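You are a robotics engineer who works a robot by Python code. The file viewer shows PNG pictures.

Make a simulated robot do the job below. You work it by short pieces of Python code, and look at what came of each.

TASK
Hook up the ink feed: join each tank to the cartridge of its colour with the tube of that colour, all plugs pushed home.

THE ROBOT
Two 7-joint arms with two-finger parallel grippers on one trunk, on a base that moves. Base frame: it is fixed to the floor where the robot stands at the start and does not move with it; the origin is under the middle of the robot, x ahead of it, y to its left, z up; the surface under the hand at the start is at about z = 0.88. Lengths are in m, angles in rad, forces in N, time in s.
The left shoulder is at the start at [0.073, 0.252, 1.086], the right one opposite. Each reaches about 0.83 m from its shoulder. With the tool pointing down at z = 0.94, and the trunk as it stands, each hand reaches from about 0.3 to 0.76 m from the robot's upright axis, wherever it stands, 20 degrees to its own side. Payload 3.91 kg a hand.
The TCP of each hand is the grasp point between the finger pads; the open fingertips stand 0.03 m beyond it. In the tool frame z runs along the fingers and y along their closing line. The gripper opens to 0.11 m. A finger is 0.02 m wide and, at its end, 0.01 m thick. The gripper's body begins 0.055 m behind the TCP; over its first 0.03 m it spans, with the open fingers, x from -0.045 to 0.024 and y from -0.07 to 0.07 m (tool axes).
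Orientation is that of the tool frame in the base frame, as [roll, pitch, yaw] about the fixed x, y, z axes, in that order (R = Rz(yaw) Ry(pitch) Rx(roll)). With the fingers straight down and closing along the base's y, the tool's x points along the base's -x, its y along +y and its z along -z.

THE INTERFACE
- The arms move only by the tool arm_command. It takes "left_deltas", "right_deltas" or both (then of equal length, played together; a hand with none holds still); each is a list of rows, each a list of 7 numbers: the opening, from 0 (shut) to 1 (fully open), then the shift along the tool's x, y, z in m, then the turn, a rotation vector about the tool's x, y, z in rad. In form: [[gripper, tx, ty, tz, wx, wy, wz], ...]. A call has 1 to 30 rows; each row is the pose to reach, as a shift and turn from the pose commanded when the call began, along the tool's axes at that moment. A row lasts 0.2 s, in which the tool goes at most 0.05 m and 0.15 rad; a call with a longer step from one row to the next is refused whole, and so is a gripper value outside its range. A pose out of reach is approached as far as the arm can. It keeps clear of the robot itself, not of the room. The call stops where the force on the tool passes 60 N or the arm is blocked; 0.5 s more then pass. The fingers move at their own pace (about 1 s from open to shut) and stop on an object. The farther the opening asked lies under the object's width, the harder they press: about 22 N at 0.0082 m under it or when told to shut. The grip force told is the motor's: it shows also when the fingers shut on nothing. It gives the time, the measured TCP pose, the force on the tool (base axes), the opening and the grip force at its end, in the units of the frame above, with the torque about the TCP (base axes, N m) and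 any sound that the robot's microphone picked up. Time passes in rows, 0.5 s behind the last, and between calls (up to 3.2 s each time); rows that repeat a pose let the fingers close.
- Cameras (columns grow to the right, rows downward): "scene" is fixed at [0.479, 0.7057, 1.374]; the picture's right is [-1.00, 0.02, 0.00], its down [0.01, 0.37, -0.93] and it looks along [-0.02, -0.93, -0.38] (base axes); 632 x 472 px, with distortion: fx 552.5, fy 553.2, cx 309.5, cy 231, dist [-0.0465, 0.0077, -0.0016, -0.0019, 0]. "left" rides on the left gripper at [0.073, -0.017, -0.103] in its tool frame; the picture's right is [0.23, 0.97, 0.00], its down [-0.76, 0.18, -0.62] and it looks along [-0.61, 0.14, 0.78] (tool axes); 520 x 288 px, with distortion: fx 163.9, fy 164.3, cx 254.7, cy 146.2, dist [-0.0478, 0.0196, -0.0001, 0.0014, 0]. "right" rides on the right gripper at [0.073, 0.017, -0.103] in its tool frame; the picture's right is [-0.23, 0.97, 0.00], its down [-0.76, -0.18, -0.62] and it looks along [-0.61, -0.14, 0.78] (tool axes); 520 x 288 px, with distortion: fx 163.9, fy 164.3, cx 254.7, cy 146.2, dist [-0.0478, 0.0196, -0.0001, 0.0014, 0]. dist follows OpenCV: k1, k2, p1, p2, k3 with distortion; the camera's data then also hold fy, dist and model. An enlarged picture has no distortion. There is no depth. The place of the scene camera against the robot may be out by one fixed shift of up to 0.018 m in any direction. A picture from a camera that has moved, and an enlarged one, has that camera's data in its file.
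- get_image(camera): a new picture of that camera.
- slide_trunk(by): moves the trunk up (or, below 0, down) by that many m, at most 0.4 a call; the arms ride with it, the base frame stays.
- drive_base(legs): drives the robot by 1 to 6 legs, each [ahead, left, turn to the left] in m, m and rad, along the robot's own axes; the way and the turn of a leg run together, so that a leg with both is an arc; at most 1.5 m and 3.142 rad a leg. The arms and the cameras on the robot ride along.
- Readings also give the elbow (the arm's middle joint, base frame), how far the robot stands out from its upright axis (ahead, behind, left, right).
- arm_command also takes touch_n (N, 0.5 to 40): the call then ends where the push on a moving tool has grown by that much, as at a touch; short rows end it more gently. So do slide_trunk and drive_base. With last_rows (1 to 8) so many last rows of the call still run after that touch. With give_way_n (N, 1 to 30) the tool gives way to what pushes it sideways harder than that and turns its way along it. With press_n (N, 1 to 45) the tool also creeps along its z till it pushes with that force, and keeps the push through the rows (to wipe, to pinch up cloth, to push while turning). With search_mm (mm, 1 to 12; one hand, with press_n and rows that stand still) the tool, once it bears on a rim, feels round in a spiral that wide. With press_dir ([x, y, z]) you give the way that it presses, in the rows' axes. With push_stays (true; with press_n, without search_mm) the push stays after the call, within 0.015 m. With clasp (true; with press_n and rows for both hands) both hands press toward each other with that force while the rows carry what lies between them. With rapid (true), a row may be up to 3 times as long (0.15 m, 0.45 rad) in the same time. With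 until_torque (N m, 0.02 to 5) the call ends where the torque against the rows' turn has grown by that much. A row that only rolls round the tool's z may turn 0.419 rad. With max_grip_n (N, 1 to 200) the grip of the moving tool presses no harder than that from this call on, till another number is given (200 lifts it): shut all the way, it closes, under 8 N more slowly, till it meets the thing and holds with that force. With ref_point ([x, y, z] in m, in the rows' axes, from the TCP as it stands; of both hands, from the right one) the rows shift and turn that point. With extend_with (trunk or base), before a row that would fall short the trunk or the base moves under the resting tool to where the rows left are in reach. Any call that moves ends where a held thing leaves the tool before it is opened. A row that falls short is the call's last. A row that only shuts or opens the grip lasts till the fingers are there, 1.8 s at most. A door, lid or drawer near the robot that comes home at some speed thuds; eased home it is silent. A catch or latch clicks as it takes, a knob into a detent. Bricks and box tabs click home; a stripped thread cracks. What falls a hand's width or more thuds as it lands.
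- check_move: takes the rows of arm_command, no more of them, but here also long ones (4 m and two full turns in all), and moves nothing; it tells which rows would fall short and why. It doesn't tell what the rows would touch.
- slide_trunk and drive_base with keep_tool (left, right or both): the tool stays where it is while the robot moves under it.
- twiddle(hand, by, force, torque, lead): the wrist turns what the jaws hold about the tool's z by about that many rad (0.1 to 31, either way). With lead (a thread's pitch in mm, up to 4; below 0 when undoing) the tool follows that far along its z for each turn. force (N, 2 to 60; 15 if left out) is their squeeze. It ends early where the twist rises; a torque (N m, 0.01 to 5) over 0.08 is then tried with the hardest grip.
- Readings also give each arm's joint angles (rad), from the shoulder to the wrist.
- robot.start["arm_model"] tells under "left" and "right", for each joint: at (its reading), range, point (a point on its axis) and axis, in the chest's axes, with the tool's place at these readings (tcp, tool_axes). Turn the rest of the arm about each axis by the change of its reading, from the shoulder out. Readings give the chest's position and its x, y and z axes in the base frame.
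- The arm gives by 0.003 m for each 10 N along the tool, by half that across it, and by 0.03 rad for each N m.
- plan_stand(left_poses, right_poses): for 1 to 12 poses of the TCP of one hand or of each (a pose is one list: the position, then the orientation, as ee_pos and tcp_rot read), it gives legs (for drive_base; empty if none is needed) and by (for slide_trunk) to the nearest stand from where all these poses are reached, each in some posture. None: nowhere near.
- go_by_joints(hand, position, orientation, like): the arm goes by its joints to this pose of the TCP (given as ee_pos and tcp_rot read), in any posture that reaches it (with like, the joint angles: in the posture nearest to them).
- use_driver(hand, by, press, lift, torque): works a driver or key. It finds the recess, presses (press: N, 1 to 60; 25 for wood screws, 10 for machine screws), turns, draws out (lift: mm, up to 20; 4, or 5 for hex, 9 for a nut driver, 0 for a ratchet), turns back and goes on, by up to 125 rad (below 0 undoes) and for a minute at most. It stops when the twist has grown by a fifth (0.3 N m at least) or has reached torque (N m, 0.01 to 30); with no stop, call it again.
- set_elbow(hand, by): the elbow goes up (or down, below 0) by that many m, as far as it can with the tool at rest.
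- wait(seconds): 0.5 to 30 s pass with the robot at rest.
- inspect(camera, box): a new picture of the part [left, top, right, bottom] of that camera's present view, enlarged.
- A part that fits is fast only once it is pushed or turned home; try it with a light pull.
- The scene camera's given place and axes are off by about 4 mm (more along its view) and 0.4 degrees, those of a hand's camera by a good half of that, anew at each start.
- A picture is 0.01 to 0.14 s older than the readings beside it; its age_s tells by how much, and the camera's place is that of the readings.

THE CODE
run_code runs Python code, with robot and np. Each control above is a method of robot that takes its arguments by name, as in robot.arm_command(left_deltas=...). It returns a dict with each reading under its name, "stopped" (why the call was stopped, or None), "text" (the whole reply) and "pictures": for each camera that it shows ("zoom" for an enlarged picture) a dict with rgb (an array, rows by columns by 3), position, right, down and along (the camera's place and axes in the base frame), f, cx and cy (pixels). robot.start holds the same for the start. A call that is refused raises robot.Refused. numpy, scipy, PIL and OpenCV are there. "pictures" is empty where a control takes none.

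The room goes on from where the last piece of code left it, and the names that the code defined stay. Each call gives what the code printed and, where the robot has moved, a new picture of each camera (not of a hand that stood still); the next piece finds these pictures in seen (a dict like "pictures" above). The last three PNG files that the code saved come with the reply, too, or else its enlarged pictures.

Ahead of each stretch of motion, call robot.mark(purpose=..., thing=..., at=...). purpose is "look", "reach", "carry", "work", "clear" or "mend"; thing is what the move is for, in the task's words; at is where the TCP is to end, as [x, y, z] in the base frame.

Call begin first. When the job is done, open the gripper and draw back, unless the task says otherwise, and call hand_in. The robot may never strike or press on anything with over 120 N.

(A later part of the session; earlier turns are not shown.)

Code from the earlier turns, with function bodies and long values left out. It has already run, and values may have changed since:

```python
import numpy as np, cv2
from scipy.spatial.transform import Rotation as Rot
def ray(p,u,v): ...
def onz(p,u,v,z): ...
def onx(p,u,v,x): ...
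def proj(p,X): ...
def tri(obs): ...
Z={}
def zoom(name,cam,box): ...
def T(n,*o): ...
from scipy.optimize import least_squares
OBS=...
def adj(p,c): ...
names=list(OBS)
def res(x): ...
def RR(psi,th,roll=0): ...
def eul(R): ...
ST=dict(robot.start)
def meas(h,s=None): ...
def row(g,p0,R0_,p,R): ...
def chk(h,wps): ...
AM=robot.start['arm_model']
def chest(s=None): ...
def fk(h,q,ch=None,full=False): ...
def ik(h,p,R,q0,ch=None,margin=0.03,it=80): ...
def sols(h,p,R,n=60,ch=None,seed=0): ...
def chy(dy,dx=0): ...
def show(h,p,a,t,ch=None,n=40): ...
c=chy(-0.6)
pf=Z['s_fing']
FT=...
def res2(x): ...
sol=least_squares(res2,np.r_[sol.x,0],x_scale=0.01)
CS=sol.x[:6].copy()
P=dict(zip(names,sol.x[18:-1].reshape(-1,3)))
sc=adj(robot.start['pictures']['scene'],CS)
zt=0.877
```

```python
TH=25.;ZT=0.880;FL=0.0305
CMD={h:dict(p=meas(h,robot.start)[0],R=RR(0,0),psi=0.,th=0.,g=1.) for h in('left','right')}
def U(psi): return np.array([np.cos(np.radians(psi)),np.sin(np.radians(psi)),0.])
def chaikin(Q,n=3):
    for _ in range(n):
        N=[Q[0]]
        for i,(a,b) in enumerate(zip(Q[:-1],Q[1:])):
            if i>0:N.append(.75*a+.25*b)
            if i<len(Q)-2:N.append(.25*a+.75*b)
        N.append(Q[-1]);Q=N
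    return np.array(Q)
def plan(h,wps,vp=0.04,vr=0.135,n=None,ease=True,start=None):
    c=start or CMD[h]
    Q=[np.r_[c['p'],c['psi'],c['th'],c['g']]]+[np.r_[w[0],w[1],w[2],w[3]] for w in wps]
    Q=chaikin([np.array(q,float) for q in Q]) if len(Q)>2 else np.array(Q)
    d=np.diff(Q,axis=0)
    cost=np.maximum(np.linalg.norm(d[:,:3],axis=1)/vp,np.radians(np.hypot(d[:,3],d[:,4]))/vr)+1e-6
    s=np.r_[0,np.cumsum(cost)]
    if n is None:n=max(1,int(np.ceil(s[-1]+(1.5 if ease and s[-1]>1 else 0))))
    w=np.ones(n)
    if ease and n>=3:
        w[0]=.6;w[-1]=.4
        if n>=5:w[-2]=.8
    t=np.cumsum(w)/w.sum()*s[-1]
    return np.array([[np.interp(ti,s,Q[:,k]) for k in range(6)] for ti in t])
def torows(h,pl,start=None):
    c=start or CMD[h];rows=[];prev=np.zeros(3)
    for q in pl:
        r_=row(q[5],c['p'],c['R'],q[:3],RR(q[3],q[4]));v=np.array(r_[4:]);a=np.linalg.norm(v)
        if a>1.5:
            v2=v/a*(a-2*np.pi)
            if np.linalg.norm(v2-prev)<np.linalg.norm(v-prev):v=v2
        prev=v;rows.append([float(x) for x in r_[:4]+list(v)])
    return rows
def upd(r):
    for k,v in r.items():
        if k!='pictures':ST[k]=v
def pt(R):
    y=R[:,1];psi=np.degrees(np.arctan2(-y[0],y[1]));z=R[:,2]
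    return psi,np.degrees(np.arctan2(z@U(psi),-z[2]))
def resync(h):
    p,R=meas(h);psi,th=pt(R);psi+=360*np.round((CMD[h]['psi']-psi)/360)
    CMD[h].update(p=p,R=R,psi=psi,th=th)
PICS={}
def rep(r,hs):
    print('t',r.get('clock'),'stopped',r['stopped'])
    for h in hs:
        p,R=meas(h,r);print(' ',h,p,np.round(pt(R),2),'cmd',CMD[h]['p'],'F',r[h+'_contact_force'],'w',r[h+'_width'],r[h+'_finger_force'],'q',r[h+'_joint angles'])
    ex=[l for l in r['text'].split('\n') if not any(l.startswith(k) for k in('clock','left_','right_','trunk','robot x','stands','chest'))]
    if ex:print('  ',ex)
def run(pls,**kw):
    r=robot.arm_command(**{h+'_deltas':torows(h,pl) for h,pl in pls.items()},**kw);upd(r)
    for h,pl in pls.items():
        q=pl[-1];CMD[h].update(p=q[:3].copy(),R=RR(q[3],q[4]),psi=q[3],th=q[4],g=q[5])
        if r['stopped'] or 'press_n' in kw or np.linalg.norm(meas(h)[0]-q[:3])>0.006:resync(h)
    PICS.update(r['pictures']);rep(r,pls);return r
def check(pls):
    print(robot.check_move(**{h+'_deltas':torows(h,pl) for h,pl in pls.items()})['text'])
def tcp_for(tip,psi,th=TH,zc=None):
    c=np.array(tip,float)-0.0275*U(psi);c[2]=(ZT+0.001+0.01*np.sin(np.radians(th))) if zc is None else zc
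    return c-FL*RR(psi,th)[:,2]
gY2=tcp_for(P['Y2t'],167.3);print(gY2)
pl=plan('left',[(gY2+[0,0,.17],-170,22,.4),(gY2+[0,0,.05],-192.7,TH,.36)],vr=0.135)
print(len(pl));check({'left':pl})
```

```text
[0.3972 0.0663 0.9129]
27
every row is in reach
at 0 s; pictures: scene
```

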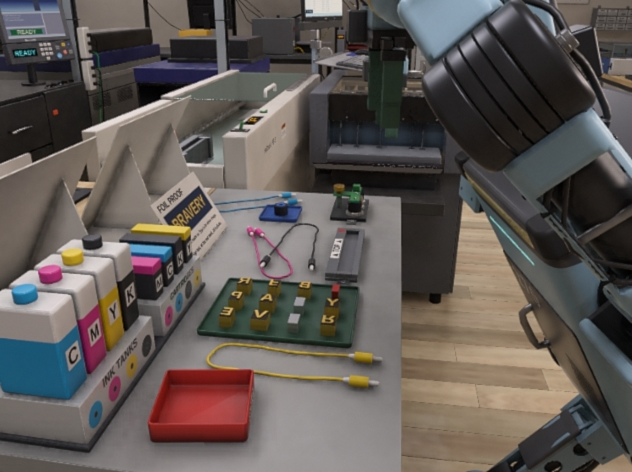

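```python
robot.mark(purpose='reach',thing='yellow tube, first plug',at=[float(x) for x in gY2])
r=run({'left':pl})
zoom('a','left',[190,20,330,130]);zoom('b','scene',[300,290,420,400])
```

```text
t 6.0 stopped None
  left [0.3979 0.0665 0.9619] [167.21  24.75] cmd [0.3972 0.0663 0.9629] F [0.3, 0.3, 0.0] w 0.04 0.1 q [2.178, 0.375, -1.513, 1.766, 2.061, -1.796, -1.904]
   ["left joints allow a turn about the tool's z of: [1.047, -5.585]"]
at 6 s; pictures: scene, left, 027_zoom.png, 028_zoom.png
```

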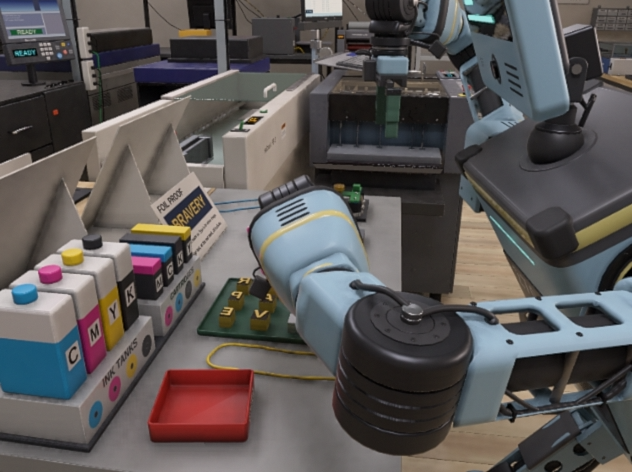

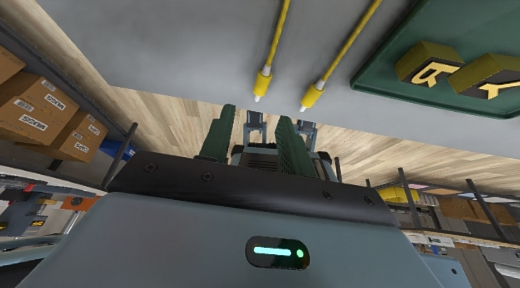

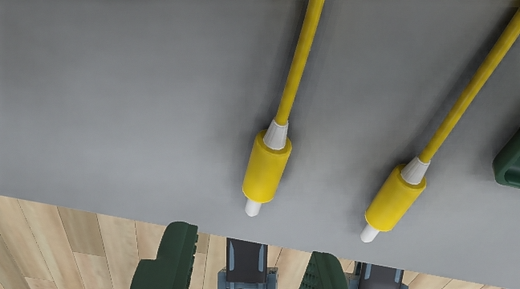

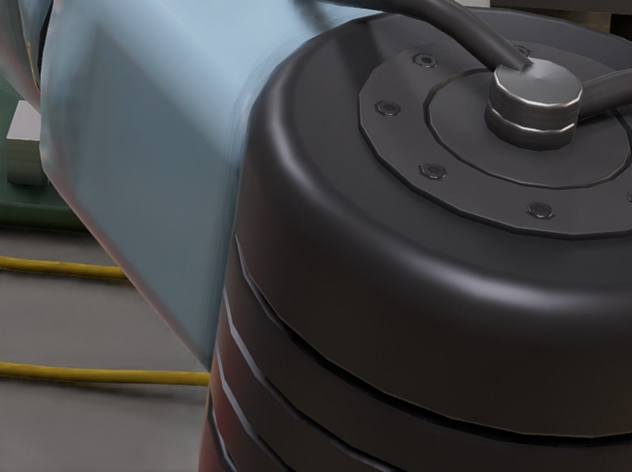

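```python
zoom('l1_y','left',[240,62,336,116]);zoom('l1_f','left',[205,92,305,148]);zoom('l1_t','left',[340,0,520,110])
```

```text
at 6 s; pictures: 030_zoom.png, 031_zoom.png, 032_zoom.png
```

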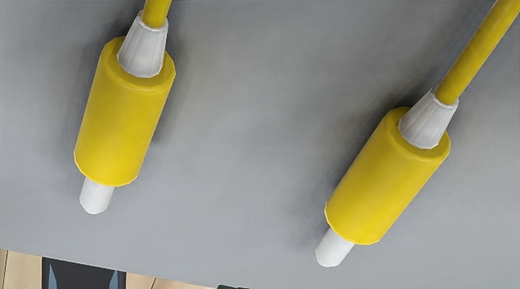

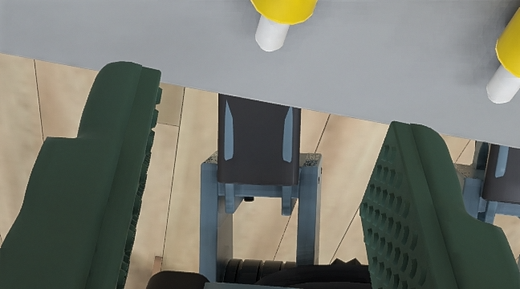

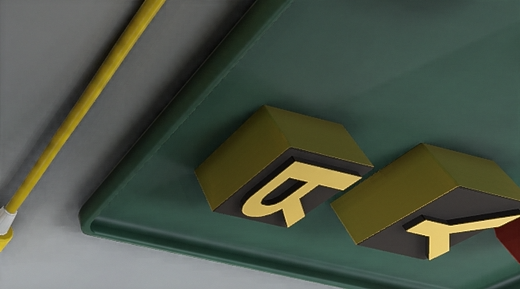

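```python
def adjc(p,c):
    q=dict(p);A=np.array([p['right'],p['down'],p['along']]).T
    q['position']=p['position']+A@c[:3];A=A@Rot.from_rotvec(c[3:]).as_matrix()
    q['right'],q['down'],q['along']=A.T
    return q
def projN(p,X):
    X=np.atleast_2d(X)-p['position'];c=X@np.array([p['right'],p['down'],p['along']]).T
    assert 'dist' not in p
    return c[:,:2]/c[:,2:]*p['f']+[p['cx'],p['cy']]
ANG=np.linspace(0,2*np.pi,24,endpoint=False);DIRS=np.c_[np.cos(ANG),np.sin(ANG)]
RA=np.linspace(0,2*np.pi,48,endpoint=False)
def axis_of(psi,el): return np.array([np.cos(np.radians(psi))*np.cos(np.radians(el)),np.sin(np.radians(psi))*np.cos(np.radians(el)),np.sin(np.radians(el))])
def ring(c,a,r):
    e1=np.cross(a,[0,0,1.]);e1/=np.linalg.norm(e1);e2=np.cross(a,e1)
    return c+r*(np.outer(np.cos(RA),e1)+np.outer(np.sin(RA),e2))
DIM=dict(r=0.0075,L=0.026,pin=0.015)
def body_pts(F,a,r=None,L=None):
    r=r or DIM['r'];L=L or DIM['L']
    return np.vstack([ring(F,a,r),ring(F-L*a,a,r)])
def pin_pts(F,a,pin=None):
    pin=pin or DIM['pin']
    return np.vstack([ring(F,a,.0035),ring(F+(pin-.002)*a,a,.0035),ring(F+pin*a,a,.002)])
def cmask(p,col):
    hsv=cv2.cvtColor(np.ascontiguousarray(p['rgb']),cv2.COLOR_RGB2HSV).astype(int);H,S_,V=hsv[...,0],hsv[...,1],hsv[...,2]
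    if col=='Y':m=(H>15)&(H<35)&(S_>110)
    if col=='M':m=(H>150)&(H<178)&(S_>100)
    if col=='C':m=(H>90)&(H<106)&(S_>120)
    if col=='K':m=(V<80)
    return m.astype(np.uint8)
def hull_sup(p,col,seed,k=5):
    m=cv2.morphologyEx(cmask(p,col),cv2.MORPH_OPEN,np.ones((3,3),np.uint8))
    n,lab=cv2.connectedComponents(m);l=lab[int(seed[1]),int(seed[0])];assert l>0
    v,u=np.nonzero(lab==l);return (np.c_[u,v]@DIRS.T).max(0)+0.5
Z['l1_tool']=meas('left')
HULL={'Y1':[('s_y',(300,150)),('l_yel',(254,63)),('r_yel',(210,125)),('l1_y',(385,190))],'Y2':[('s_y',(260,355)),('l_yel',(308,93)),('r_yel',(335,125)),('l1_y',(120,130))]}
HS={(n,a):hull_sup(Z[a],'Y',s) for n in HULL for a,s in HULL[n]}
TIPS={'Y1':[('s_y',461,167)],'Y2':[('s_y',434,376)]}
FING=[('l1_f',Z['l1_tool'],[.0095,-.0205,.0305],(162,69)),('l1_f',Z['l1_tool'],[.0095,.0205,.0305],(392,121))]
nm2=[n for n in names if n[0]!='Y']
def unpack(x):
    return {'s':x[:6],'l':x[6:12],'r':x[12:18]},{'Y1':x[18:23],'Y2':x[23:28]},x[28:31],x[31:].reshape(-1,3)
def res3(x):
    C,PL,dm,Pp=unpack(x);o=[]
    for n,X in zip(nm2,Pp):
        for a,u,v in OBS[n]:o+=list((proj(adjc(Z[a],C[a[0]]),X)-[u,v])/1.5)
    for n in HULL:
        F=PL[n][:3];ax=axis_of(*PL[n][3:])
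        for a,_ in HULL[n]:
            o+=list(((projN(adjc(Z[a],C[a[0]]),body_pts(F,ax,dm[0],dm[1]))@DIRS.T).max(0)-HS[n,a])/2.5)
        for a,u,v in TIPS[n]:o+=list((proj(adjc(Z[a],C[a[0]]),F+dm[2]*ax)-[u,v])/2)
    for h,d,uv in FT:o+=list((proj(adjc(pf,C['s']),meas(h,robot.start)[0]+d-[0,0,.0005])-uv)/6)
    for a,(tp,tR),d,uv in FING:o+=list((proj(adjc(Z[a],C[a[0]]),tp+tR@d)-uv)/3)
    o+=list(C['s']/([.01]*3+[.005]*3))+list(C['l']/([.002]*3+[.003]*3))+list(C['r']/([.002]*3+[.003]*3))
    return np.array(o)
x0=np.r_[np.zeros(18),P['Y1t']-.015*U(167),167,0,P['Y2t']-.015*U(167),167,0,.0075,.026,.015,np.array([P[n] for n in nm2]).ravel()]
s3=least_squares(res3,x0,x_scale='jac');CAL,PL,dm,Pp=unpack(s3.x)
print(CAL,PL,dm,np.abs(s3.fun).max(),np.sqrt(np.mean(s3.fun**2)))
for n,X in zip(nm2,Pp):print(n,X)
```

```text
{'s': array([ 0.0092,  0.0014,  0.0088, -0.0022,  0.0016, -0.0024]), 'l': array([ 0.0002, -0.0012, -0.0013, -0.0018, -0.0029, -0.0034]), 'r': array([-0.0005,  0.0002, -0.    , -0.0012, -0.0006,  0.0002])} {'Y1': array([  0.3595,   0.014 ,   0.8855, 167.7011,   0.8927]), 'Y2': array([  0.3722,   0.0707,   0.8853, 167.3781,  -0.1241])} [0.0075 0.0256 0.0151] 1.2555806645394285 0.3475144504483758
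tC [0.7161 0.1597 0.9108]
tM [0.7076 0.1099 0.9101]
tY [0.6994 0.06   0.9096]
tK [0.6904 0.0109 0.9101]
cM [ 0.6755 -0.0724  0.9103]
cC [ 0.6678 -0.1167  0.9105]
cK [ 0.66   -0.16    0.9107]
K1t [ 0.4421 -0.2852  0.8858]
K1r [ 0.4378 -0.3343  0.8891]
K2t [ 0.5416 -0.2999  0.8857]
K2r [ 0.5275 -0.3478  0.8894]
M1r [ 0.5459 -0.4597  0.8853]
M2r [ 0.5719 -0.4667  0.8859]
M1t [ 0.567  -0.5053  0.8867]
M2t [ 0.5825 -0.5152  0.8872]
C1t [ 0.4727 -0.7599  0.8855]
C1r [ 0.5201 -0.7426  0.8868]
C2t [ 0.4561 -0.704   0.8858]
C2r [ 0.5036 -0.6874  0.8872]
at 6 s; pictures: none, as the robot has not moved
```

```python
P.update(dict(zip(nm2,Pp)));DIM.update(L=0.026)
def cal(p,cam): return adjc(p,CAL[cam[0]])
ZT=0.878
def tcp_F(F,psi,th=TH,clear=0.0007,back=0.0125):
    c=np.array(F,float)-back*U(psi);c[2]=ZT+clear+0.01*np.sin(np.radians(th))
    return c-FL*RR(psi,th)[:,2]
g=tcp_F(PL['Y2'][:3],167.4)
err=meas('left')[0]-CMD['left']['p'];print(g,err)
r=run({'left':plan('left',[(g-err,-192.6,TH+.2,.36)],vp=0.02)},touch_n=2.5)
zoom('a','left',[205,80,305,140])
```

```text
[0.397  0.0652 0.9106] [ 0.0007  0.0002 -0.001 ]
t 8.4 stopped None
  left [0.3983 0.0659 0.9121] [167.29  25.38] cmd [0.3964 0.0649 0.9115] F [-0.1, -0.1, -0.4] w 0.04 0.1 q [2.101, 0.372, -1.573, 1.766, 1.977, -1.735, -1.934]
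   ["left joints allow a turn about the tool's z of: [1.047, -5.585]"]
at 8 s; pictures: scene, left, 034_zoom.png
```

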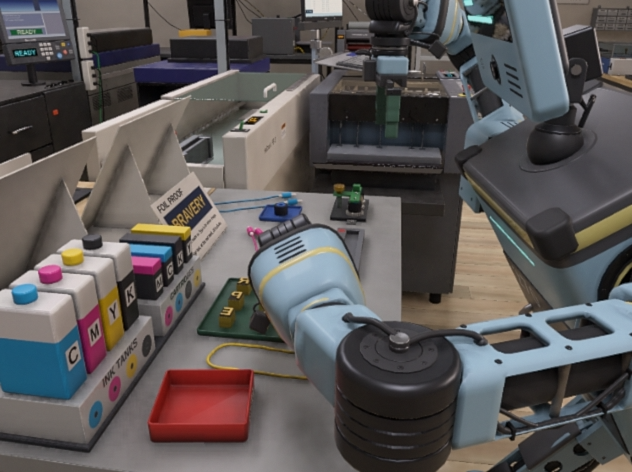

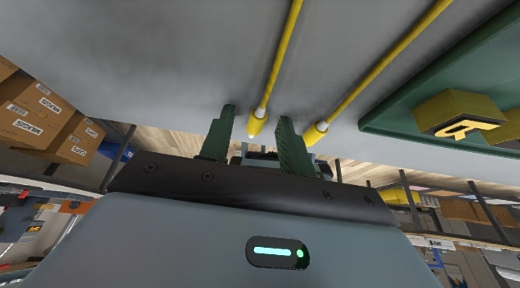

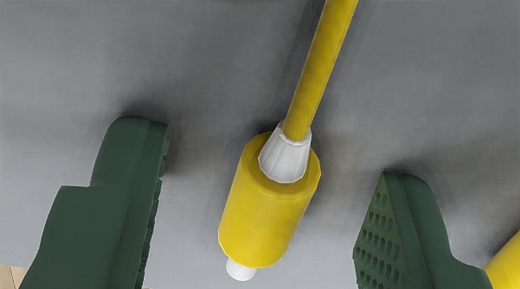

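```python
Z['l2_y']=Z['a'];T2=meas('left')
HULL['Y2'].append(('l2_y',(260,220)));HS['Y2','l2_y']=hull_sup(Z['l2_y'],'Y',(260,220))
FING+= [('l2_y',T2,[.0095,-.0205,.0305],(168,123)),('l2_y',T2,[.0095,.0205,.0305],(384,171))]
s3=least_squares(res3,s3.x,x_scale='jac');CAL,PL,dm,Pp=unpack(s3.x)
print(CAL,PL,dm,np.abs(s3.fun).max(),np.sqrt(np.mean(s3.fun**2)))
def fit_plug(views,col,F0,psi0,el0=0,fix=None,elw=None):
    hs=[(p,hull_sup(p,col,s)) for p,s in views]
    def f(x):
        o=np.concatenate([(projN(p,body_pts(x[:3],axis_of(x[3],x[4]),0.0075,0.0257))@DIRS.T).max(0)-h for p,h in hs])
        if fix is not None:o=np.r_[o,(x[2]-fix)/0.0001]
        if elw:o=np.r_[o,(x[4]-el0)*elw]
        return o
    s=least_squares(f,np.r_[F0,psi0,el0],x_scale=[.001]*3+[1,1],loss='soft_l1');return s.x,float(np.sqrt(np.mean(s.fun**2)))
x,e=fit_plug([(cal(Z['l2_y'],'l'),(260,220))],'Y',PL['Y2'][:3],167);print(x,e,T2[1].T@(x[:3]-T2[0]))
print(T2[1].T@(PL['Y2'][:3]-T2[0]))
```

```text
{'s': array([ 0.0086, -0.0003,  0.0108, -0.0037,  0.0026, -0.0008]), 'l': array([-0.0012, -0.001 , -0.0017, -0.0035, -0.0005,  0.0001]), 'r': array([ 0.0009, -0.0001,  0.0008, -0.0008, -0.0003,  0.0019])} {'Y1': array([  0.36  ,   0.0147,   0.8868, 167.6317,   0.9259]), 'Y2': array([  0.3727,   0.0709,   0.8864, 167.6003,  -0.6328])} [0.0074 0.0255 0.015 ] 2.7152619349438587 0.4820915764658449
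[  0.3712   0.0707   0.8855 167.1855  -0.8131] 0.9453374146803529 [-0.0134  0.0013  0.0358]
[-0.0126  0.0008  0.0344]
at 8 s; pictures: none, as the robot has not moved
```

```python
P.update(dict(zip(nm2,Pp)))
c=CMD['left'];p1=c['p']+0.0015*U(167.4)+[0,0,-0.0015]
r=run({'left':np.array([np.r_[p1,c['psi'],TH,.33],np.r_[p1,c['psi'],TH,0]])})
zoom('a','left',[215,90,305,145])
for n,o in dict(red_far_back=[('s_tank',466,174),('l_sock',318,106)],red_near_back=[('s_tank',388,384),('l_sock',418,125)]).items():
    print(n,tri([(cal(Z[a],a),u,v) for a,u,v in o]))
print(onz(cal(Z['s_tank'],'s'),398,458,ZT))
print('tank face', [onz(cal(Z['s_tank'],'s'),*uv,z) for uv,z in [((118,322),.935),((82,290),.935),((148,466),.883)]])
```

```text
t 9.1 stopped None
  left [0.3964 0.0655 0.9107] [167.32  24.75] cmd [0.3949 0.0653 0.91  ] F [1.4, -0.4, 2.7] w 0.0138 22.5 q [2.103, 0.374, -1.571, 1.778, 1.97, -1.728, -1.925]
   ["left joints allow a turn about the tool's z of: [1.047, -5.585]"]
red_far_back (array([0.6483, 0.0675, 0.9105]), [0.001, 0.001])
red_near_back (array([0.6492, 0.1741, 0.9111]), [0.0008, 0.0008])
[0.6499 0.1705 0.878 ]
tank face [array([0.7274, 0.1732, 0.935 ]), array([0.7439, 0.1582, 0.935 ]), array([0.7248, 0.1775, 0.883 ])]
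at 9 s; pictures: scene, left, 037_zoom.png
```

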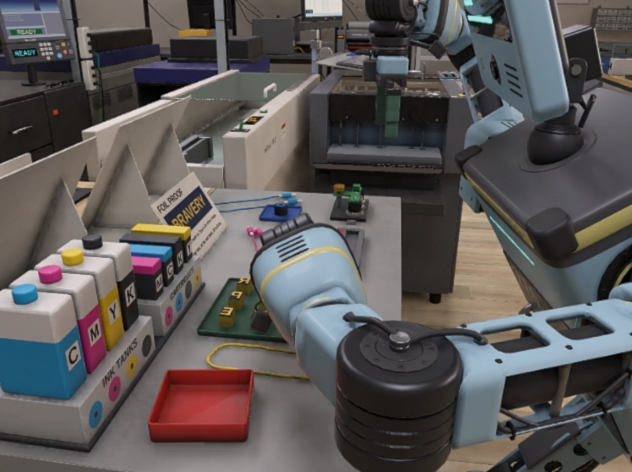

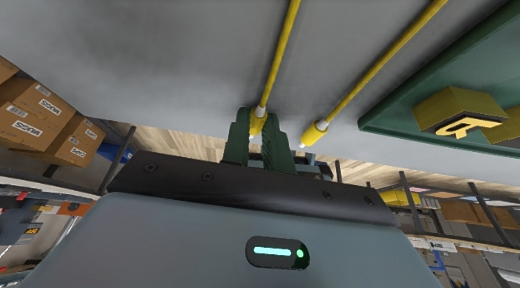

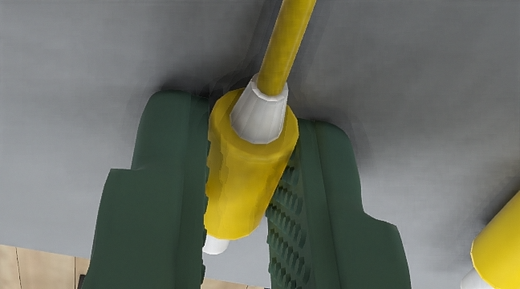

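```python
ZT=0.880
SK=np.array([P[n] for n in['tC','tM','tY','tK','cM','cC','cK']]);k=np.polyfit(SK[:,1],SK[:,0],1);PSI=-np.degrees(np.arctan(k[0]));print(PSI)
N=U(PSI);LEFT=U(PSI+90);UP=np.array([0,0,1.])
A_T=np.array([-np.cos(np.radians(TH)),0,np.sin(np.radians(TH))])
TIP_T=np.array([0,0,FL])+0.028*A_T+0.002*np.array([-A_T[2],0,A_T[0]])
def tcp_tip(tip,psi,th,tt=None): return np.array(tip)-RR(psi,th)@(TIP_T if tt is None else tt)
pre=tcp_tip(P['tY']-0.03*N+0.05*UP,PSI,TH);print(pre)
c=CMD['left']
pl=plan('left',[(c['p']+[0,0,.05],c['psi'],TH,0),(c['p']+[0.03,0,.15],-150,TH,0),([.56,.07,1.07],-50,TH,0),(pre,PSI,TH,0)],vr=0.14)
print(len(pl));check({'left':pl})
robot.mark(purpose='carry',thing='yellow tube, first plug to the yellow tank',at=[float(x) for x in tcp_tip(P['tY'],PSI,TH)])
r=run({'left':pl})
zoom('l3_s','left',[170,60,370,171]);zoom('s3_p','scene',[90,290,210,400])
```

```text
-10.042240428143872
[0.629  0.0725 0.987 ]
26
every row is in reach
t 14.7 stopped None
  left [0.6295 0.071  0.9861] [-9.69 25.04] cmd [0.629  0.0725 0.987 ] F [0.2, 0.1, 0.2] w 0.0138 21.8 q [2.532, 0.328, -1.972, 1.492, 1.632, -1.1, 0.991]
   ["left joints allow a turn about the tool's z of: [3.84, -2.269]"]
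at 15 s; pictures: scene, left, 041_zoom.png, 042_zoom.png
```

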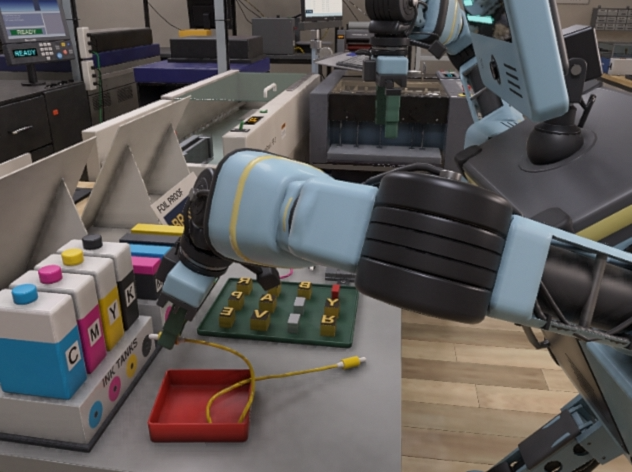

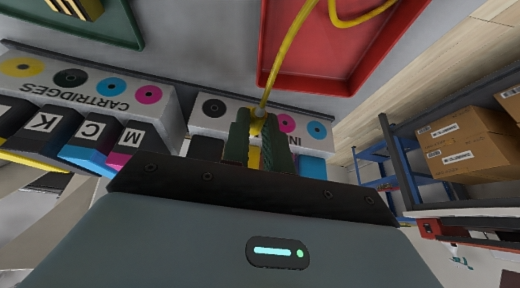

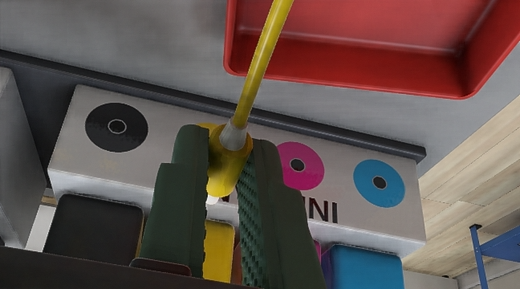

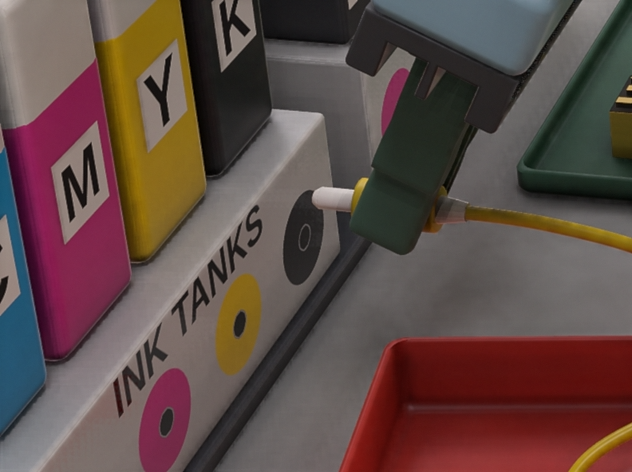

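```python
T3=meas('left')
zoom('l3_c','left',[0,45,170,125]);zoom('s3_q','scene',[135,312,205,365]);zoom('l3_p','left',[222,95,294,140])
```

```text
at 15 s; pictures: 044_zoom.png, 045_zoom.png, 046_zoom.png
```

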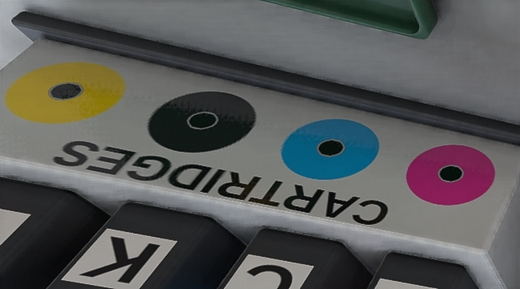

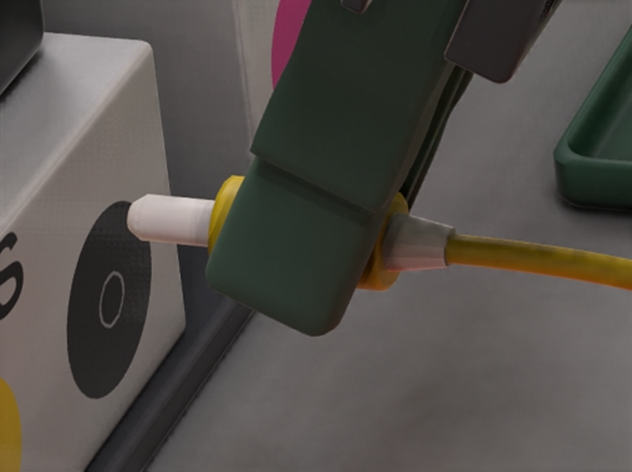

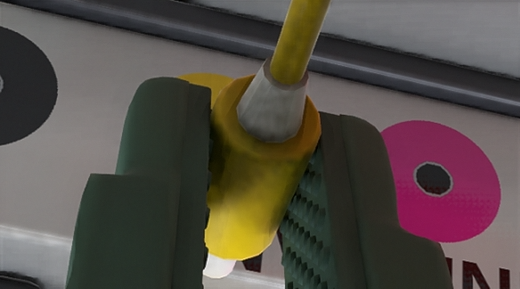

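```python
OBS['cY']=[('s_cart',381,119),('l3_c',65.5,91)]
for n,o in dict(cK=('l3_c',202,120.5),cC=('l3_c',330.5,148),cM=('l3_c',451,173.5),tK=('l3_s',116.5,127),tM=('l3_s',298,165),tC=('l3_s',380,183)).items():OBS[n].append(o)
OBS['tM'].append(('l3_p',433.5,178.5))
SN=['tC','tM','tY','tK','cM','cC','cK','cY']
def socks(s):
    o=s[:3];Lf=U(s[3]+90)
    d=[0,s[4],2*s[4],3*s[4],s[5],s[5]+s[6],s[5]+2*s[6],s[5]+3*s[6]]
    return {n:o-di*Lf for n,di in zip(SN,d)}
nm3=[n for n in nm2 if n not in SN]
FING+=[('l3_p',T3,[.0095,-.0074,.0305],(211,87)),('s3_q',T3,[-.01,.0169,.0305],(201,281)),('s3_q',T3,[.01,.0169,.0305],(325,342))]
def unpack4(x):
    return {'s':x[:6],'l':x[6:12],'r':x[12:18]},{'Y1':x[18:23],'Y2':x[23:28]},x[28:31],x[31:38],x[38:].reshape(-1,3)
def res4(x):
    C,PL,dm,sk,Pp=unpack4(x);o=[];PP=dict(zip(nm3,Pp));PP.update(socks(sk))
    for n,X in PP.items():
        for a,u,v in OBS[n]:o+=list((proj(adjc(Z[a],C[a[0]]),X)-[u,v])/(1.0 if n in SN else 2))
    for n in HULL:
        F=PL[n][:3];ax=axis_of(*PL[n][3:])
        for a,_ in HULL[n]:
            o+=list(((projN(adjc(Z[a],C[a[0]]),body_pts(F,ax,dm[0],dm[1]))@DIRS.T).max(0)-HS[n,a])/4)
        for a,u,v in TIPS[n]:o+=list((proj(adjc(Z[a],C[a[0]]),F+dm[2]*ax)-[u,v])/2)
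        o.append((F[2]-0.8874)/0.0007)
    for h,d,uv in FT:o+=list((proj(adjc(pf,C['s']),meas(h,robot.start)[0]+d-[0,0,.0005])-uv)/6)
    for a,(tp,tR),d,uv in FING:o+=list((proj(adjc(Z[a],C[a[0]]),tp+tR@d)-uv)/4)
    o+=list(C['s']/([.01]*3+[.005]*3))+list(C['l']/([.002]*3+[.003]*3))+list(C['r']/([.002]*3+[.003]*3))
    return np.array(o)
x0=np.r_[s3.x[:31],P['tC'],PSI,.05,.235,.045,np.array([P[n] for n in nm3]).ravel()]
s4=least_squares(res4,x0,x_scale='jac');CAL,PL,dm,sk,Pp=unpack4(s4.x)
print(CAL,PL,dm,sk,np.abs(s4.fun).max(),np.sqrt(np.mean(s4.fun**2)))
P.update(dict(zip(nm3,Pp)));P.update(socks(sk))
for n in SN:print(n,P[n],[ (a,(proj(cal(Z[a],a),P[n])-[u,v]).round(1)) for a,u,v in OBS[n]])
for a,(tp,tR),d,uv in FING:print(a,(proj(cal(Z[a],a),tp+tR@d)-uv).round(1))
def in_tool(a,u,v,T,y=0):
    o,d=ray(cal(Z[a],a),u,v);o=T[1].T@(o-T[0]);d=T[1].T@d;return o+d*(y-o[1])/d[1]
t=in_tool('s3_q',129,217,T3);e=in_tool('s3_q',451,246,T3);print(t,e,np.linalg.norm(t-e),np.degrees(np.arctan2((t-e)[2],-(t-e)[0])),TIP_T)
X,er=tri([(cal(Z['s3_q'],'s'),451,246),(cal(Z['l3_p'],'l'),287,74)]);print(T3[1].T@(X-T3[0]),er)
print(tri([(cal(Z['s3_p'],'s'),393,342),(cal(Z['l3_s'],'l'),226,70)]))
```

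```text
{'s': array([ 0.0089, -0.0004,  0.0097, -0.0035,  0.0017, -0.001 ]), 'l': array([-0.0009, -0.0009, -0.0022, -0.0037, -0.0021, -0.0002]), 'r': array([-0.0002,  0.0008, -0.0006, -0.0005, -0.0009,  0.0022])} {'Y1': array([  0.3602,   0.0147,   0.887 , 167.1457,   1.4417]), 'Y2': array([  0.3729,   0.071 ,   0.8867, 167.1043,   0.0402])} [0.0074 0.0255 0.0151] [  0.7168   0.1583   0.9113 -10.0331   0.05     0.2348   0.0449] 2.0961889282561046 0.38507501012670625
tC [0.7168 0.1583 0.9113] [('s_tank', array([0. , 0.5])), ('l_sock', array([-0.9, -0.6])), ('l3_s', array([ 0.1, -0.5]))]
tM [0.7081 0.109  0.9113] [('s_tank', array([-0.2, -0.5])), ('l_sock', array([-0.2, -0.6])), ('l3_s', array([-0.2, -0. ])), ('l3_p', array([0.3, 0.7]))]
tY [0.6994 0.0598 0.9113] [('s_tank', array([ 0.4, -0.6])), ('l_sock', array([ 0.4, -0.1]))]
tK [0.6906 0.0105 0.9113] [('s_tank', array([-0.1, -0.2])), ('l_sock', array([ 0.2, -0.2])), ('l3_s', array([ 0.6, -0.7]))]
cM [ 0.6759 -0.0729  0.9113] [('s_cart', array([-0.5, -0. ])), ('l_sock', array([-0.2,  0.7])), ('l3_c', array([-0.3, -0.1]))]
cC [ 0.6681 -0.1171  0.9113] [('s_cart', array([-0.1,  0.4])), ('l_sock', array([0.1, 0.2])), ('l3_c', array([ 0. , -0.3]))]
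cK [ 0.6602 -0.1613  0.9113] [('s_cart', array([ 0.2, -0.6])), ('l_sock', array([-0.8,  0.1])), ('l3_c', array([ 0.3, -0.2]))]
cY [ 0.6524 -0.2055  0.9113] [('s_cart', array([-0.1,  0.9])), ('l3_c', array([-0.3,  0. ]))]
l1_f [ 8.4 -1.8]
l1_f [ 3.6 -4.8]
l2_y [-3.4  2.9]
l2_y [-6.5  0.5]
l3_p [-1.8  1.5]
s3_q [-1.8  3.2]
s3_q [-3.   0.9]
[-0.0262  0.      0.0393] [0.0199 0.     0.018 ] 0.05079727806146815 24.790410403831284 [-0.0262  0.      0.0405]
[0.0199 0.0006 0.0174] [0.0001, 0.0001]
(array([0.649 , 0.0655, 0.9075]), [0.0, 0.0])
at 15 s; pictures: none, as the robot has not moved
```

```python
PSI=sk[3];N=U(PSI);LEFT=U(PSI+90)
MOUNT={}
for h in('left','right'):
    p=robot.start['pictures'][h];tp,tR=meas(h,robot.start);A=np.array([p['right'],p['down'],p['along']]).T
    MOUNT[h]=(tR.T@(p['position']-tp),tR.T@A)
def tool_of(p,h):
    A=np.array([p['right'],p['down'],p['along']]).T;R=A@MOUNT[h][1].T
    return p['position']-R@MOUNT[h][0],R
print(MOUNT['left'][0],[tool_of(Z[a],'left')[0]-T[0] for a,T in(('l1_f',Z['l1_tool']),('l2_y',T2),('l3_p',T3))])
TT=np.array([-0.0262,0.0002,0.0393])
pl=plan('left',[(tcp_tip(P['tY']-0.006*N+0.018*UP,PSI,21,TT),PSI,21,0),(tcp_tip(P['tY']-0.004*N,PSI,21,TT),PSI,21,0)],vp=0.015)
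r=run({'left':pl})
zoom('s4','scene',[110,338,190,398]);zoom('l4','left',[170,85,350,185])
T4=tool_of(Z['l4'],'left');tip=T4[0]+T4[1]@TT;d=tip-P['tY'];print(d@N,d@LEFT,d[2],proj(cal(Z['s4'],'s'),tip),proj(cal(Z['s4'],'s'),P['tY']))
```

```text
[ 0.0726 -0.0172 -0.1024] [array([0.0004, 0.0008, 0.0021]), array([-0.0007, -0.001 , -0.0002]), array([-0.    ,  0.0007,  0.0008])]
t 16.1 stopped None
  left [0.6572 0.0641 0.937 ] [-10.16  21.14] cmd [0.6574 0.067  0.9386] F [0.4, -0.1, -0.2] w 0.0138 22.2 q [2.416, 0.244, -1.986, 1.295, 1.674, -1.089, 0.866]
   ["left joints allow a turn about the tool's z of: [3.84, -2.094]"]
-0.003051817368872592 -0.002322196998488085 -0.0003851289937188973 [198.6638 213.7826] [176.4692 218.1829]
at 16 s; pictures: scene, left, 048_zoom.png, 049_zoom.png
```

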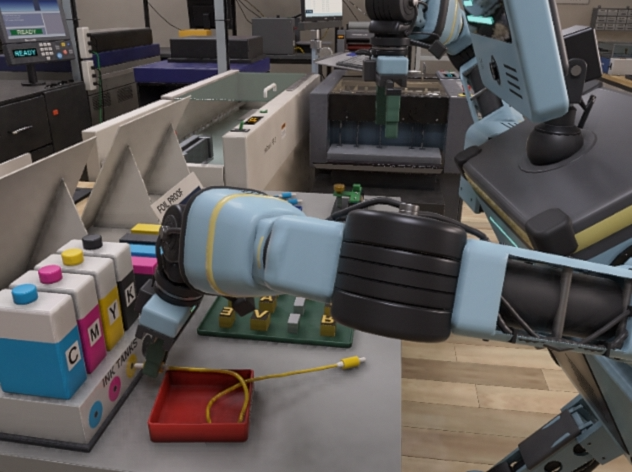

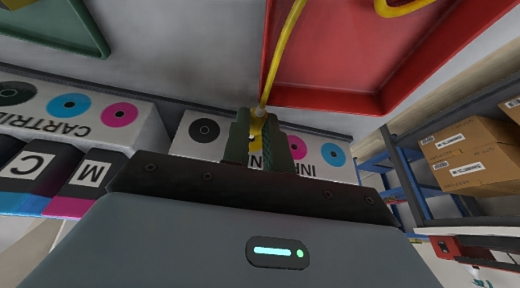

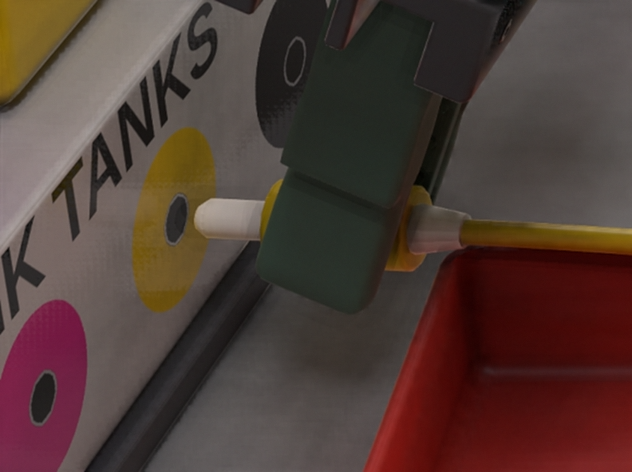

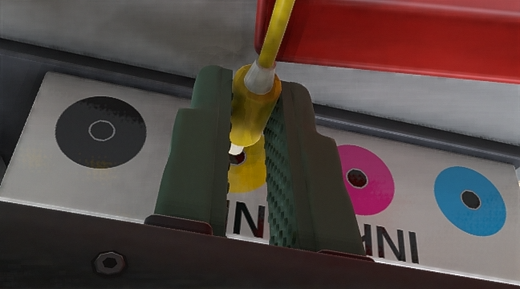

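```python
def rel(h,a,obs,tt,target,sc=None):
    p=cal(Z[a],h);T=tool_of(Z[a],h)
    def f(x):
        q=dict(p);q['position']=p['position']+x;o=[]
        for n,uv in obs.items():o+=list(proj(q,P[n])-uv)
        if sc:
            s=cal(Z[sc[0]],'s');o+=list(((proj(s,T[0]+T[1]@tt+x)-proj(s,P[target]))-(np.array(sc[1])-sc[2]))/2)
        return np.r_[o,x/0.003]
    s=least_squares(f,np.zeros(3),x_scale=.001);d=T[0]+T[1]@tt+s.x-P[target]
    out=np.array([d@N,d@LEFT,d[2]]);print('shift',s.x,'res',s.fun.round(1),'tip-socket (N,left,up)',out);return out
o=rel('left','l4',dict(tK=(102,130.5),tM=(357,179),tC=(470.5,200)),TT,'tY',('s4',(196,217),(177,219)))
r=robot.inspect(camera='left',box=[232,118,280,148]);print([k for k in r], r.get('left_ee_pos'))
z=r['pictures']['zoom'];Z['l4b']=z;T=tool_of(z,'left');print(T[0]);q=cal(z,'l')
print(proj(q,T[0]+T[1]@TT),proj(q,P['tY']))
```

```text
shift [-0.0001  0.0016  0.0006] res [-0.3  0.3  0.  -0.5  0.4 -0.2  0.3  0.2 -0.   0.5  0.2] tip-socket (N,left,up) [-0.0034 -0.0008  0.0002]
['stopped', 'text', '9.62 times; it has an f, cx and cy of its own', 'pictures'] None
[0.6579 0.0646 0.9381]
[209.6738 183.383 ] [224.3819 204.303 ]
at 16 s; pictures: 051_zoom.png
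```

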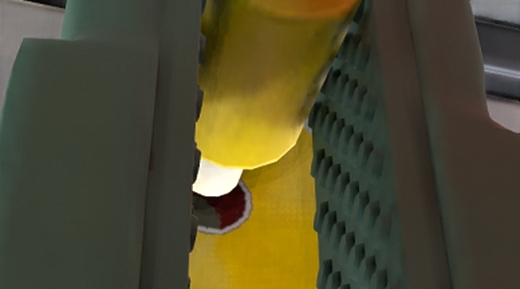

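```python
c=CMD['left'];tip0=c['p']+c['R']@TT;hole=tip0-o[0]*N-o[1]*LEFT-o[2]*UP
robot.mark(purpose='work',thing='yellow plug into the yellow tank',at=[float(x) for x in tcp_tip(hole+.015*N,PSI,24.8,TT)])
pl=np.array([np.r_[tcp_tip(hole+d*N,PSI,th,TT),PSI,th,0] for d,th in[(-.001,21.5),(.002,23),(.005,24.5),(.008,24.8),(.011,24.8),(.014,24.8),(.017,24.8)]])
r=run({'left':pl},touch_n=10)
zoom('s5','scene',[110,338,190,398]);zoom('l5','left',[170,85,350,185])
```

```text
t 18.2 stopped stopped in row 7 (left hand): the force on the tool changed by as much as was asked; the commanded pose now lies on the row's line, as far along as the tool got
  left [0.6724 0.064  0.9367] [-10.15  24.47] cmd [0.6724 0.064  0.9367] F [-2.7, 0.8, 0.5] w 0.0138 22.2 q [2.409, 0.232, -2.007, 1.274, 1.632, -1.031, 0.88]
   ["left joints allow a turn about the tool's z of: [3.84, -2.094]", "stopped in row 7 (left hand): the force on the tool changed by as much as was asked; the commanded pose now lies on the row's line, as far along as the tool got"]
at 18 s; pictures: scene, left, 053_zoom.png, 054_zoom.png
```

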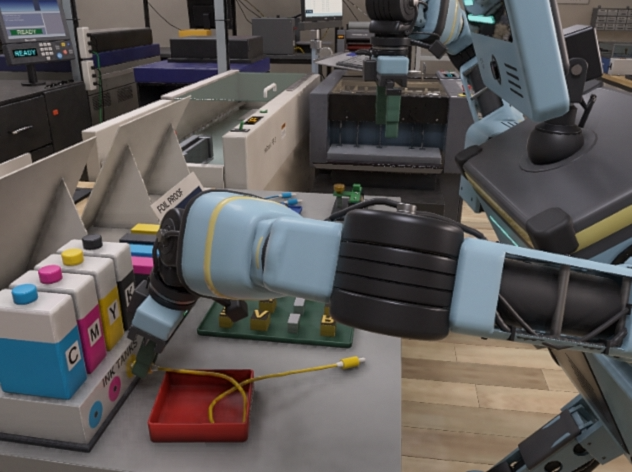

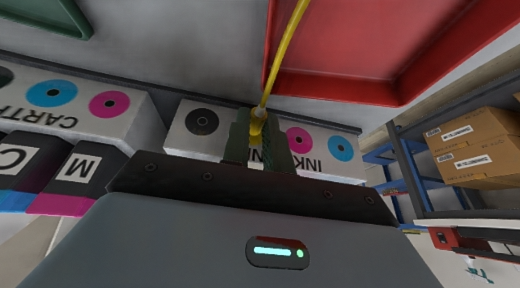

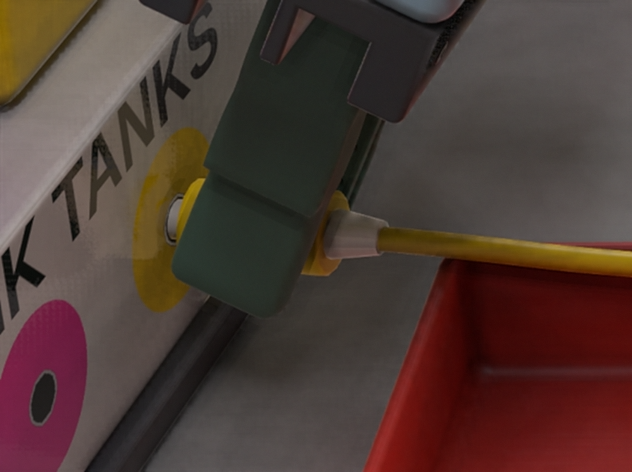

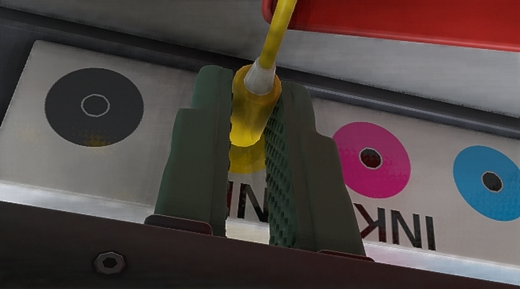

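```python
def raw(h,rows,**kw):
    r=robot.arm_command(**{h+'_deltas':rows},**kw);upd(r);resync(h);CMD[h]['g']=rows[-1][0];PICS.update(r['pictures']);rep(r,[h]);return r
AT=[float(x) for x in (-np.cos(np.radians(24.8)),0,np.sin(np.radians(24.8)))]
r=raw('left',[[0,0,0,0,0,0,0]]*5,press_n=20,press_dir=AT)
zoom('s6','scene',[110,338,190,398]);zoom('l6','left',[170,85,350,185])
```

```text
t 19.6 stopped None
  left [0.676  0.0639 0.9368] [-10.06  24.01] cmd [0.676  0.0639 0.9368] F [-14.6, 2.8, 0.0] w 0.0138 22.3 q [2.395, 0.216, -1.997, 1.23, 1.648, -1.045, 0.852]
   ["left joints allow a turn about the tool's z of: [3.84, -2.094]", 'heard: snap']
at 20 s; pictures: scene, left, 057_zoom.png, 058_zoom.png
```

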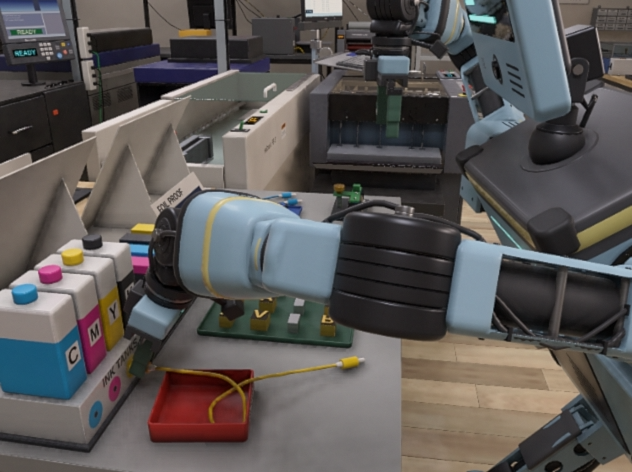

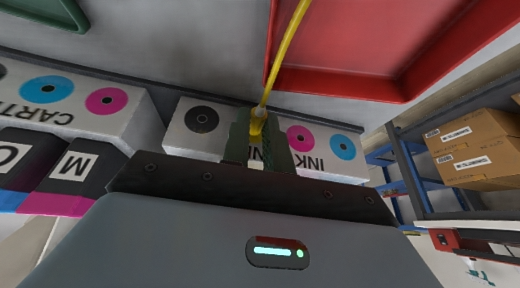

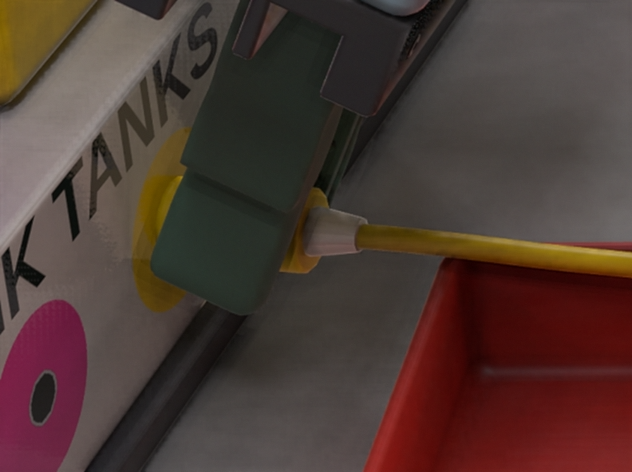

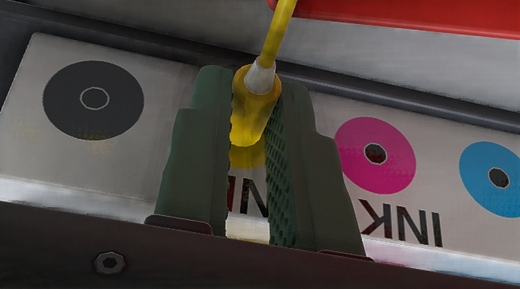

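```python
a=np.array(AT)
r=raw('left',[[0,*(-.0015*a),0,0,0],[0,*(-.003*a),0,0,0],[0,*(-.003*a),0,0,0],[0,*(-.003*a),0,0,0]])
zoom('s7','scene',[110,338,190,398])
```

```text
t 20.5 stopped None
  left [0.6759 0.0641 0.9366] [-10.02  24.41] cmd [0.6759 0.0641 0.9366] F [-7.5, 0.9, -1.0] w 0.0138 21.8 q [2.398, 0.225, -1.998, 1.246, 1.637, -1.037, 0.862]
   ["left joints allow a turn about the tool's z of: [3.84, -2.094]"]
at 21 s; pictures: scene, 061_zoom.png
```

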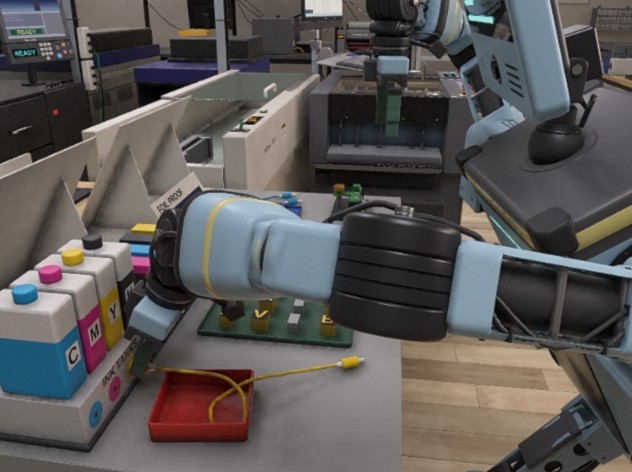

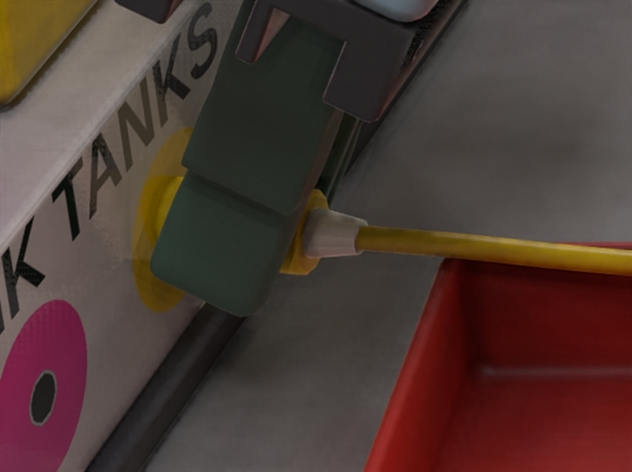

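```python
r=raw('left',[[0,*(-.0025*a),0,0,0],[0,*(-.0045*a),0,0,0],[0,*(-.0045*a),0,0,0],[0,*(-.0045*a),0,0,0]])
zoom('s7','scene',[110,338,190,398])
```

```text
t 21.4 stopped None
  left [0.6756 0.0642 0.9363] [-10.15  24.98] cmd [0.6756 0.0642 0.9363] F [2.6, -2.3, -0.8] w 0.0138 21.9 q [2.402, 0.234, -2.0, 1.267, 1.623, -1.026, 0.878]
   ["left joints allow a turn about the tool's z of: [3.84, -2.094]"]
at 21 s; pictures: scene, 064_zoom.png
```

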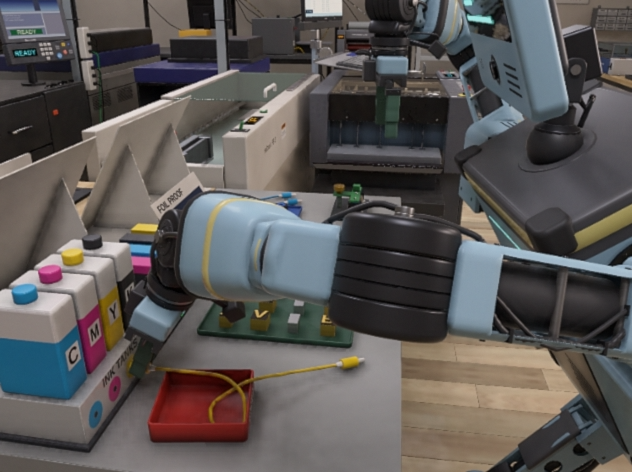

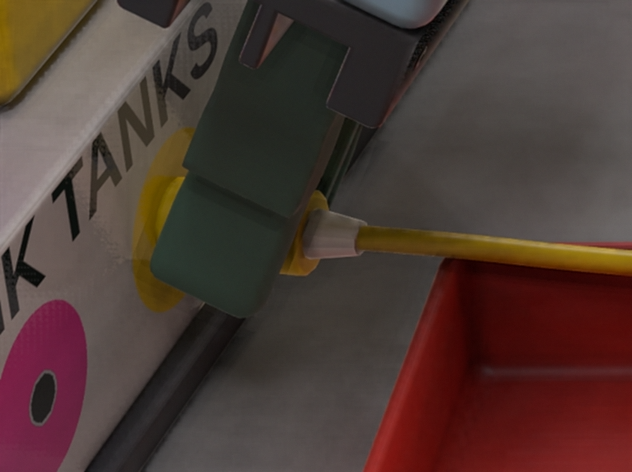

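```python
c=CMD['left'];zt=c['R'][:,2];park=np.array([.35,.30,1.10])
pl=plan('left',[(c['p']-.06*zt,PSI,TH,.28),(c['p']+[-.09,.03,.15],PSI,20,.3),(park,-30,8,.36)],start=dict(c,g=.28))
pl=np.vstack([np.r_[c['p'],c['psi'],c['th'],.28],pl])
rows=torows('left',pl);rows[0]=[.28,0,0,0,0,0,0]
print(len(pl),robot.check_move(left_deltas=rows)['text'])
robot.mark(purpose='clear',thing='yellow tube, first plug',at=[float(x) for x in park])
r=robot.arm_command(left_deltas=rows);upd(r);q=pl[-1];CMD['left'].update(p=q[:3].copy(),R=RR(q[3],q[4]),psi=q[3],th=q[4],g=q[5]);rep(r,['left'])
zoom('s8','scene',[110,338,190,398]);zoom('s8y','scene',[310,340,390,390]);zoom('r8y','right',[365,35,455,95])
```

```text
15 every row is in reach
t 25.2 stopped None
  left [0.3492 0.2961 1.1015] [-29.78   8.02] cmd [0.35 0.3  1.1 ] F [0.0, 0.0, -0.9] w 0.0386 0.1 q [2.707, 1.234, -1.478, 2.253, 2.082, -1.819, 0.597]
   ["left joints allow a turn about the tool's z of: [3.665, -2.443]"]
at 25 s; pictures: scene, left, 068_zoom.png, 069_zoom.png, 070_zoom.png
```

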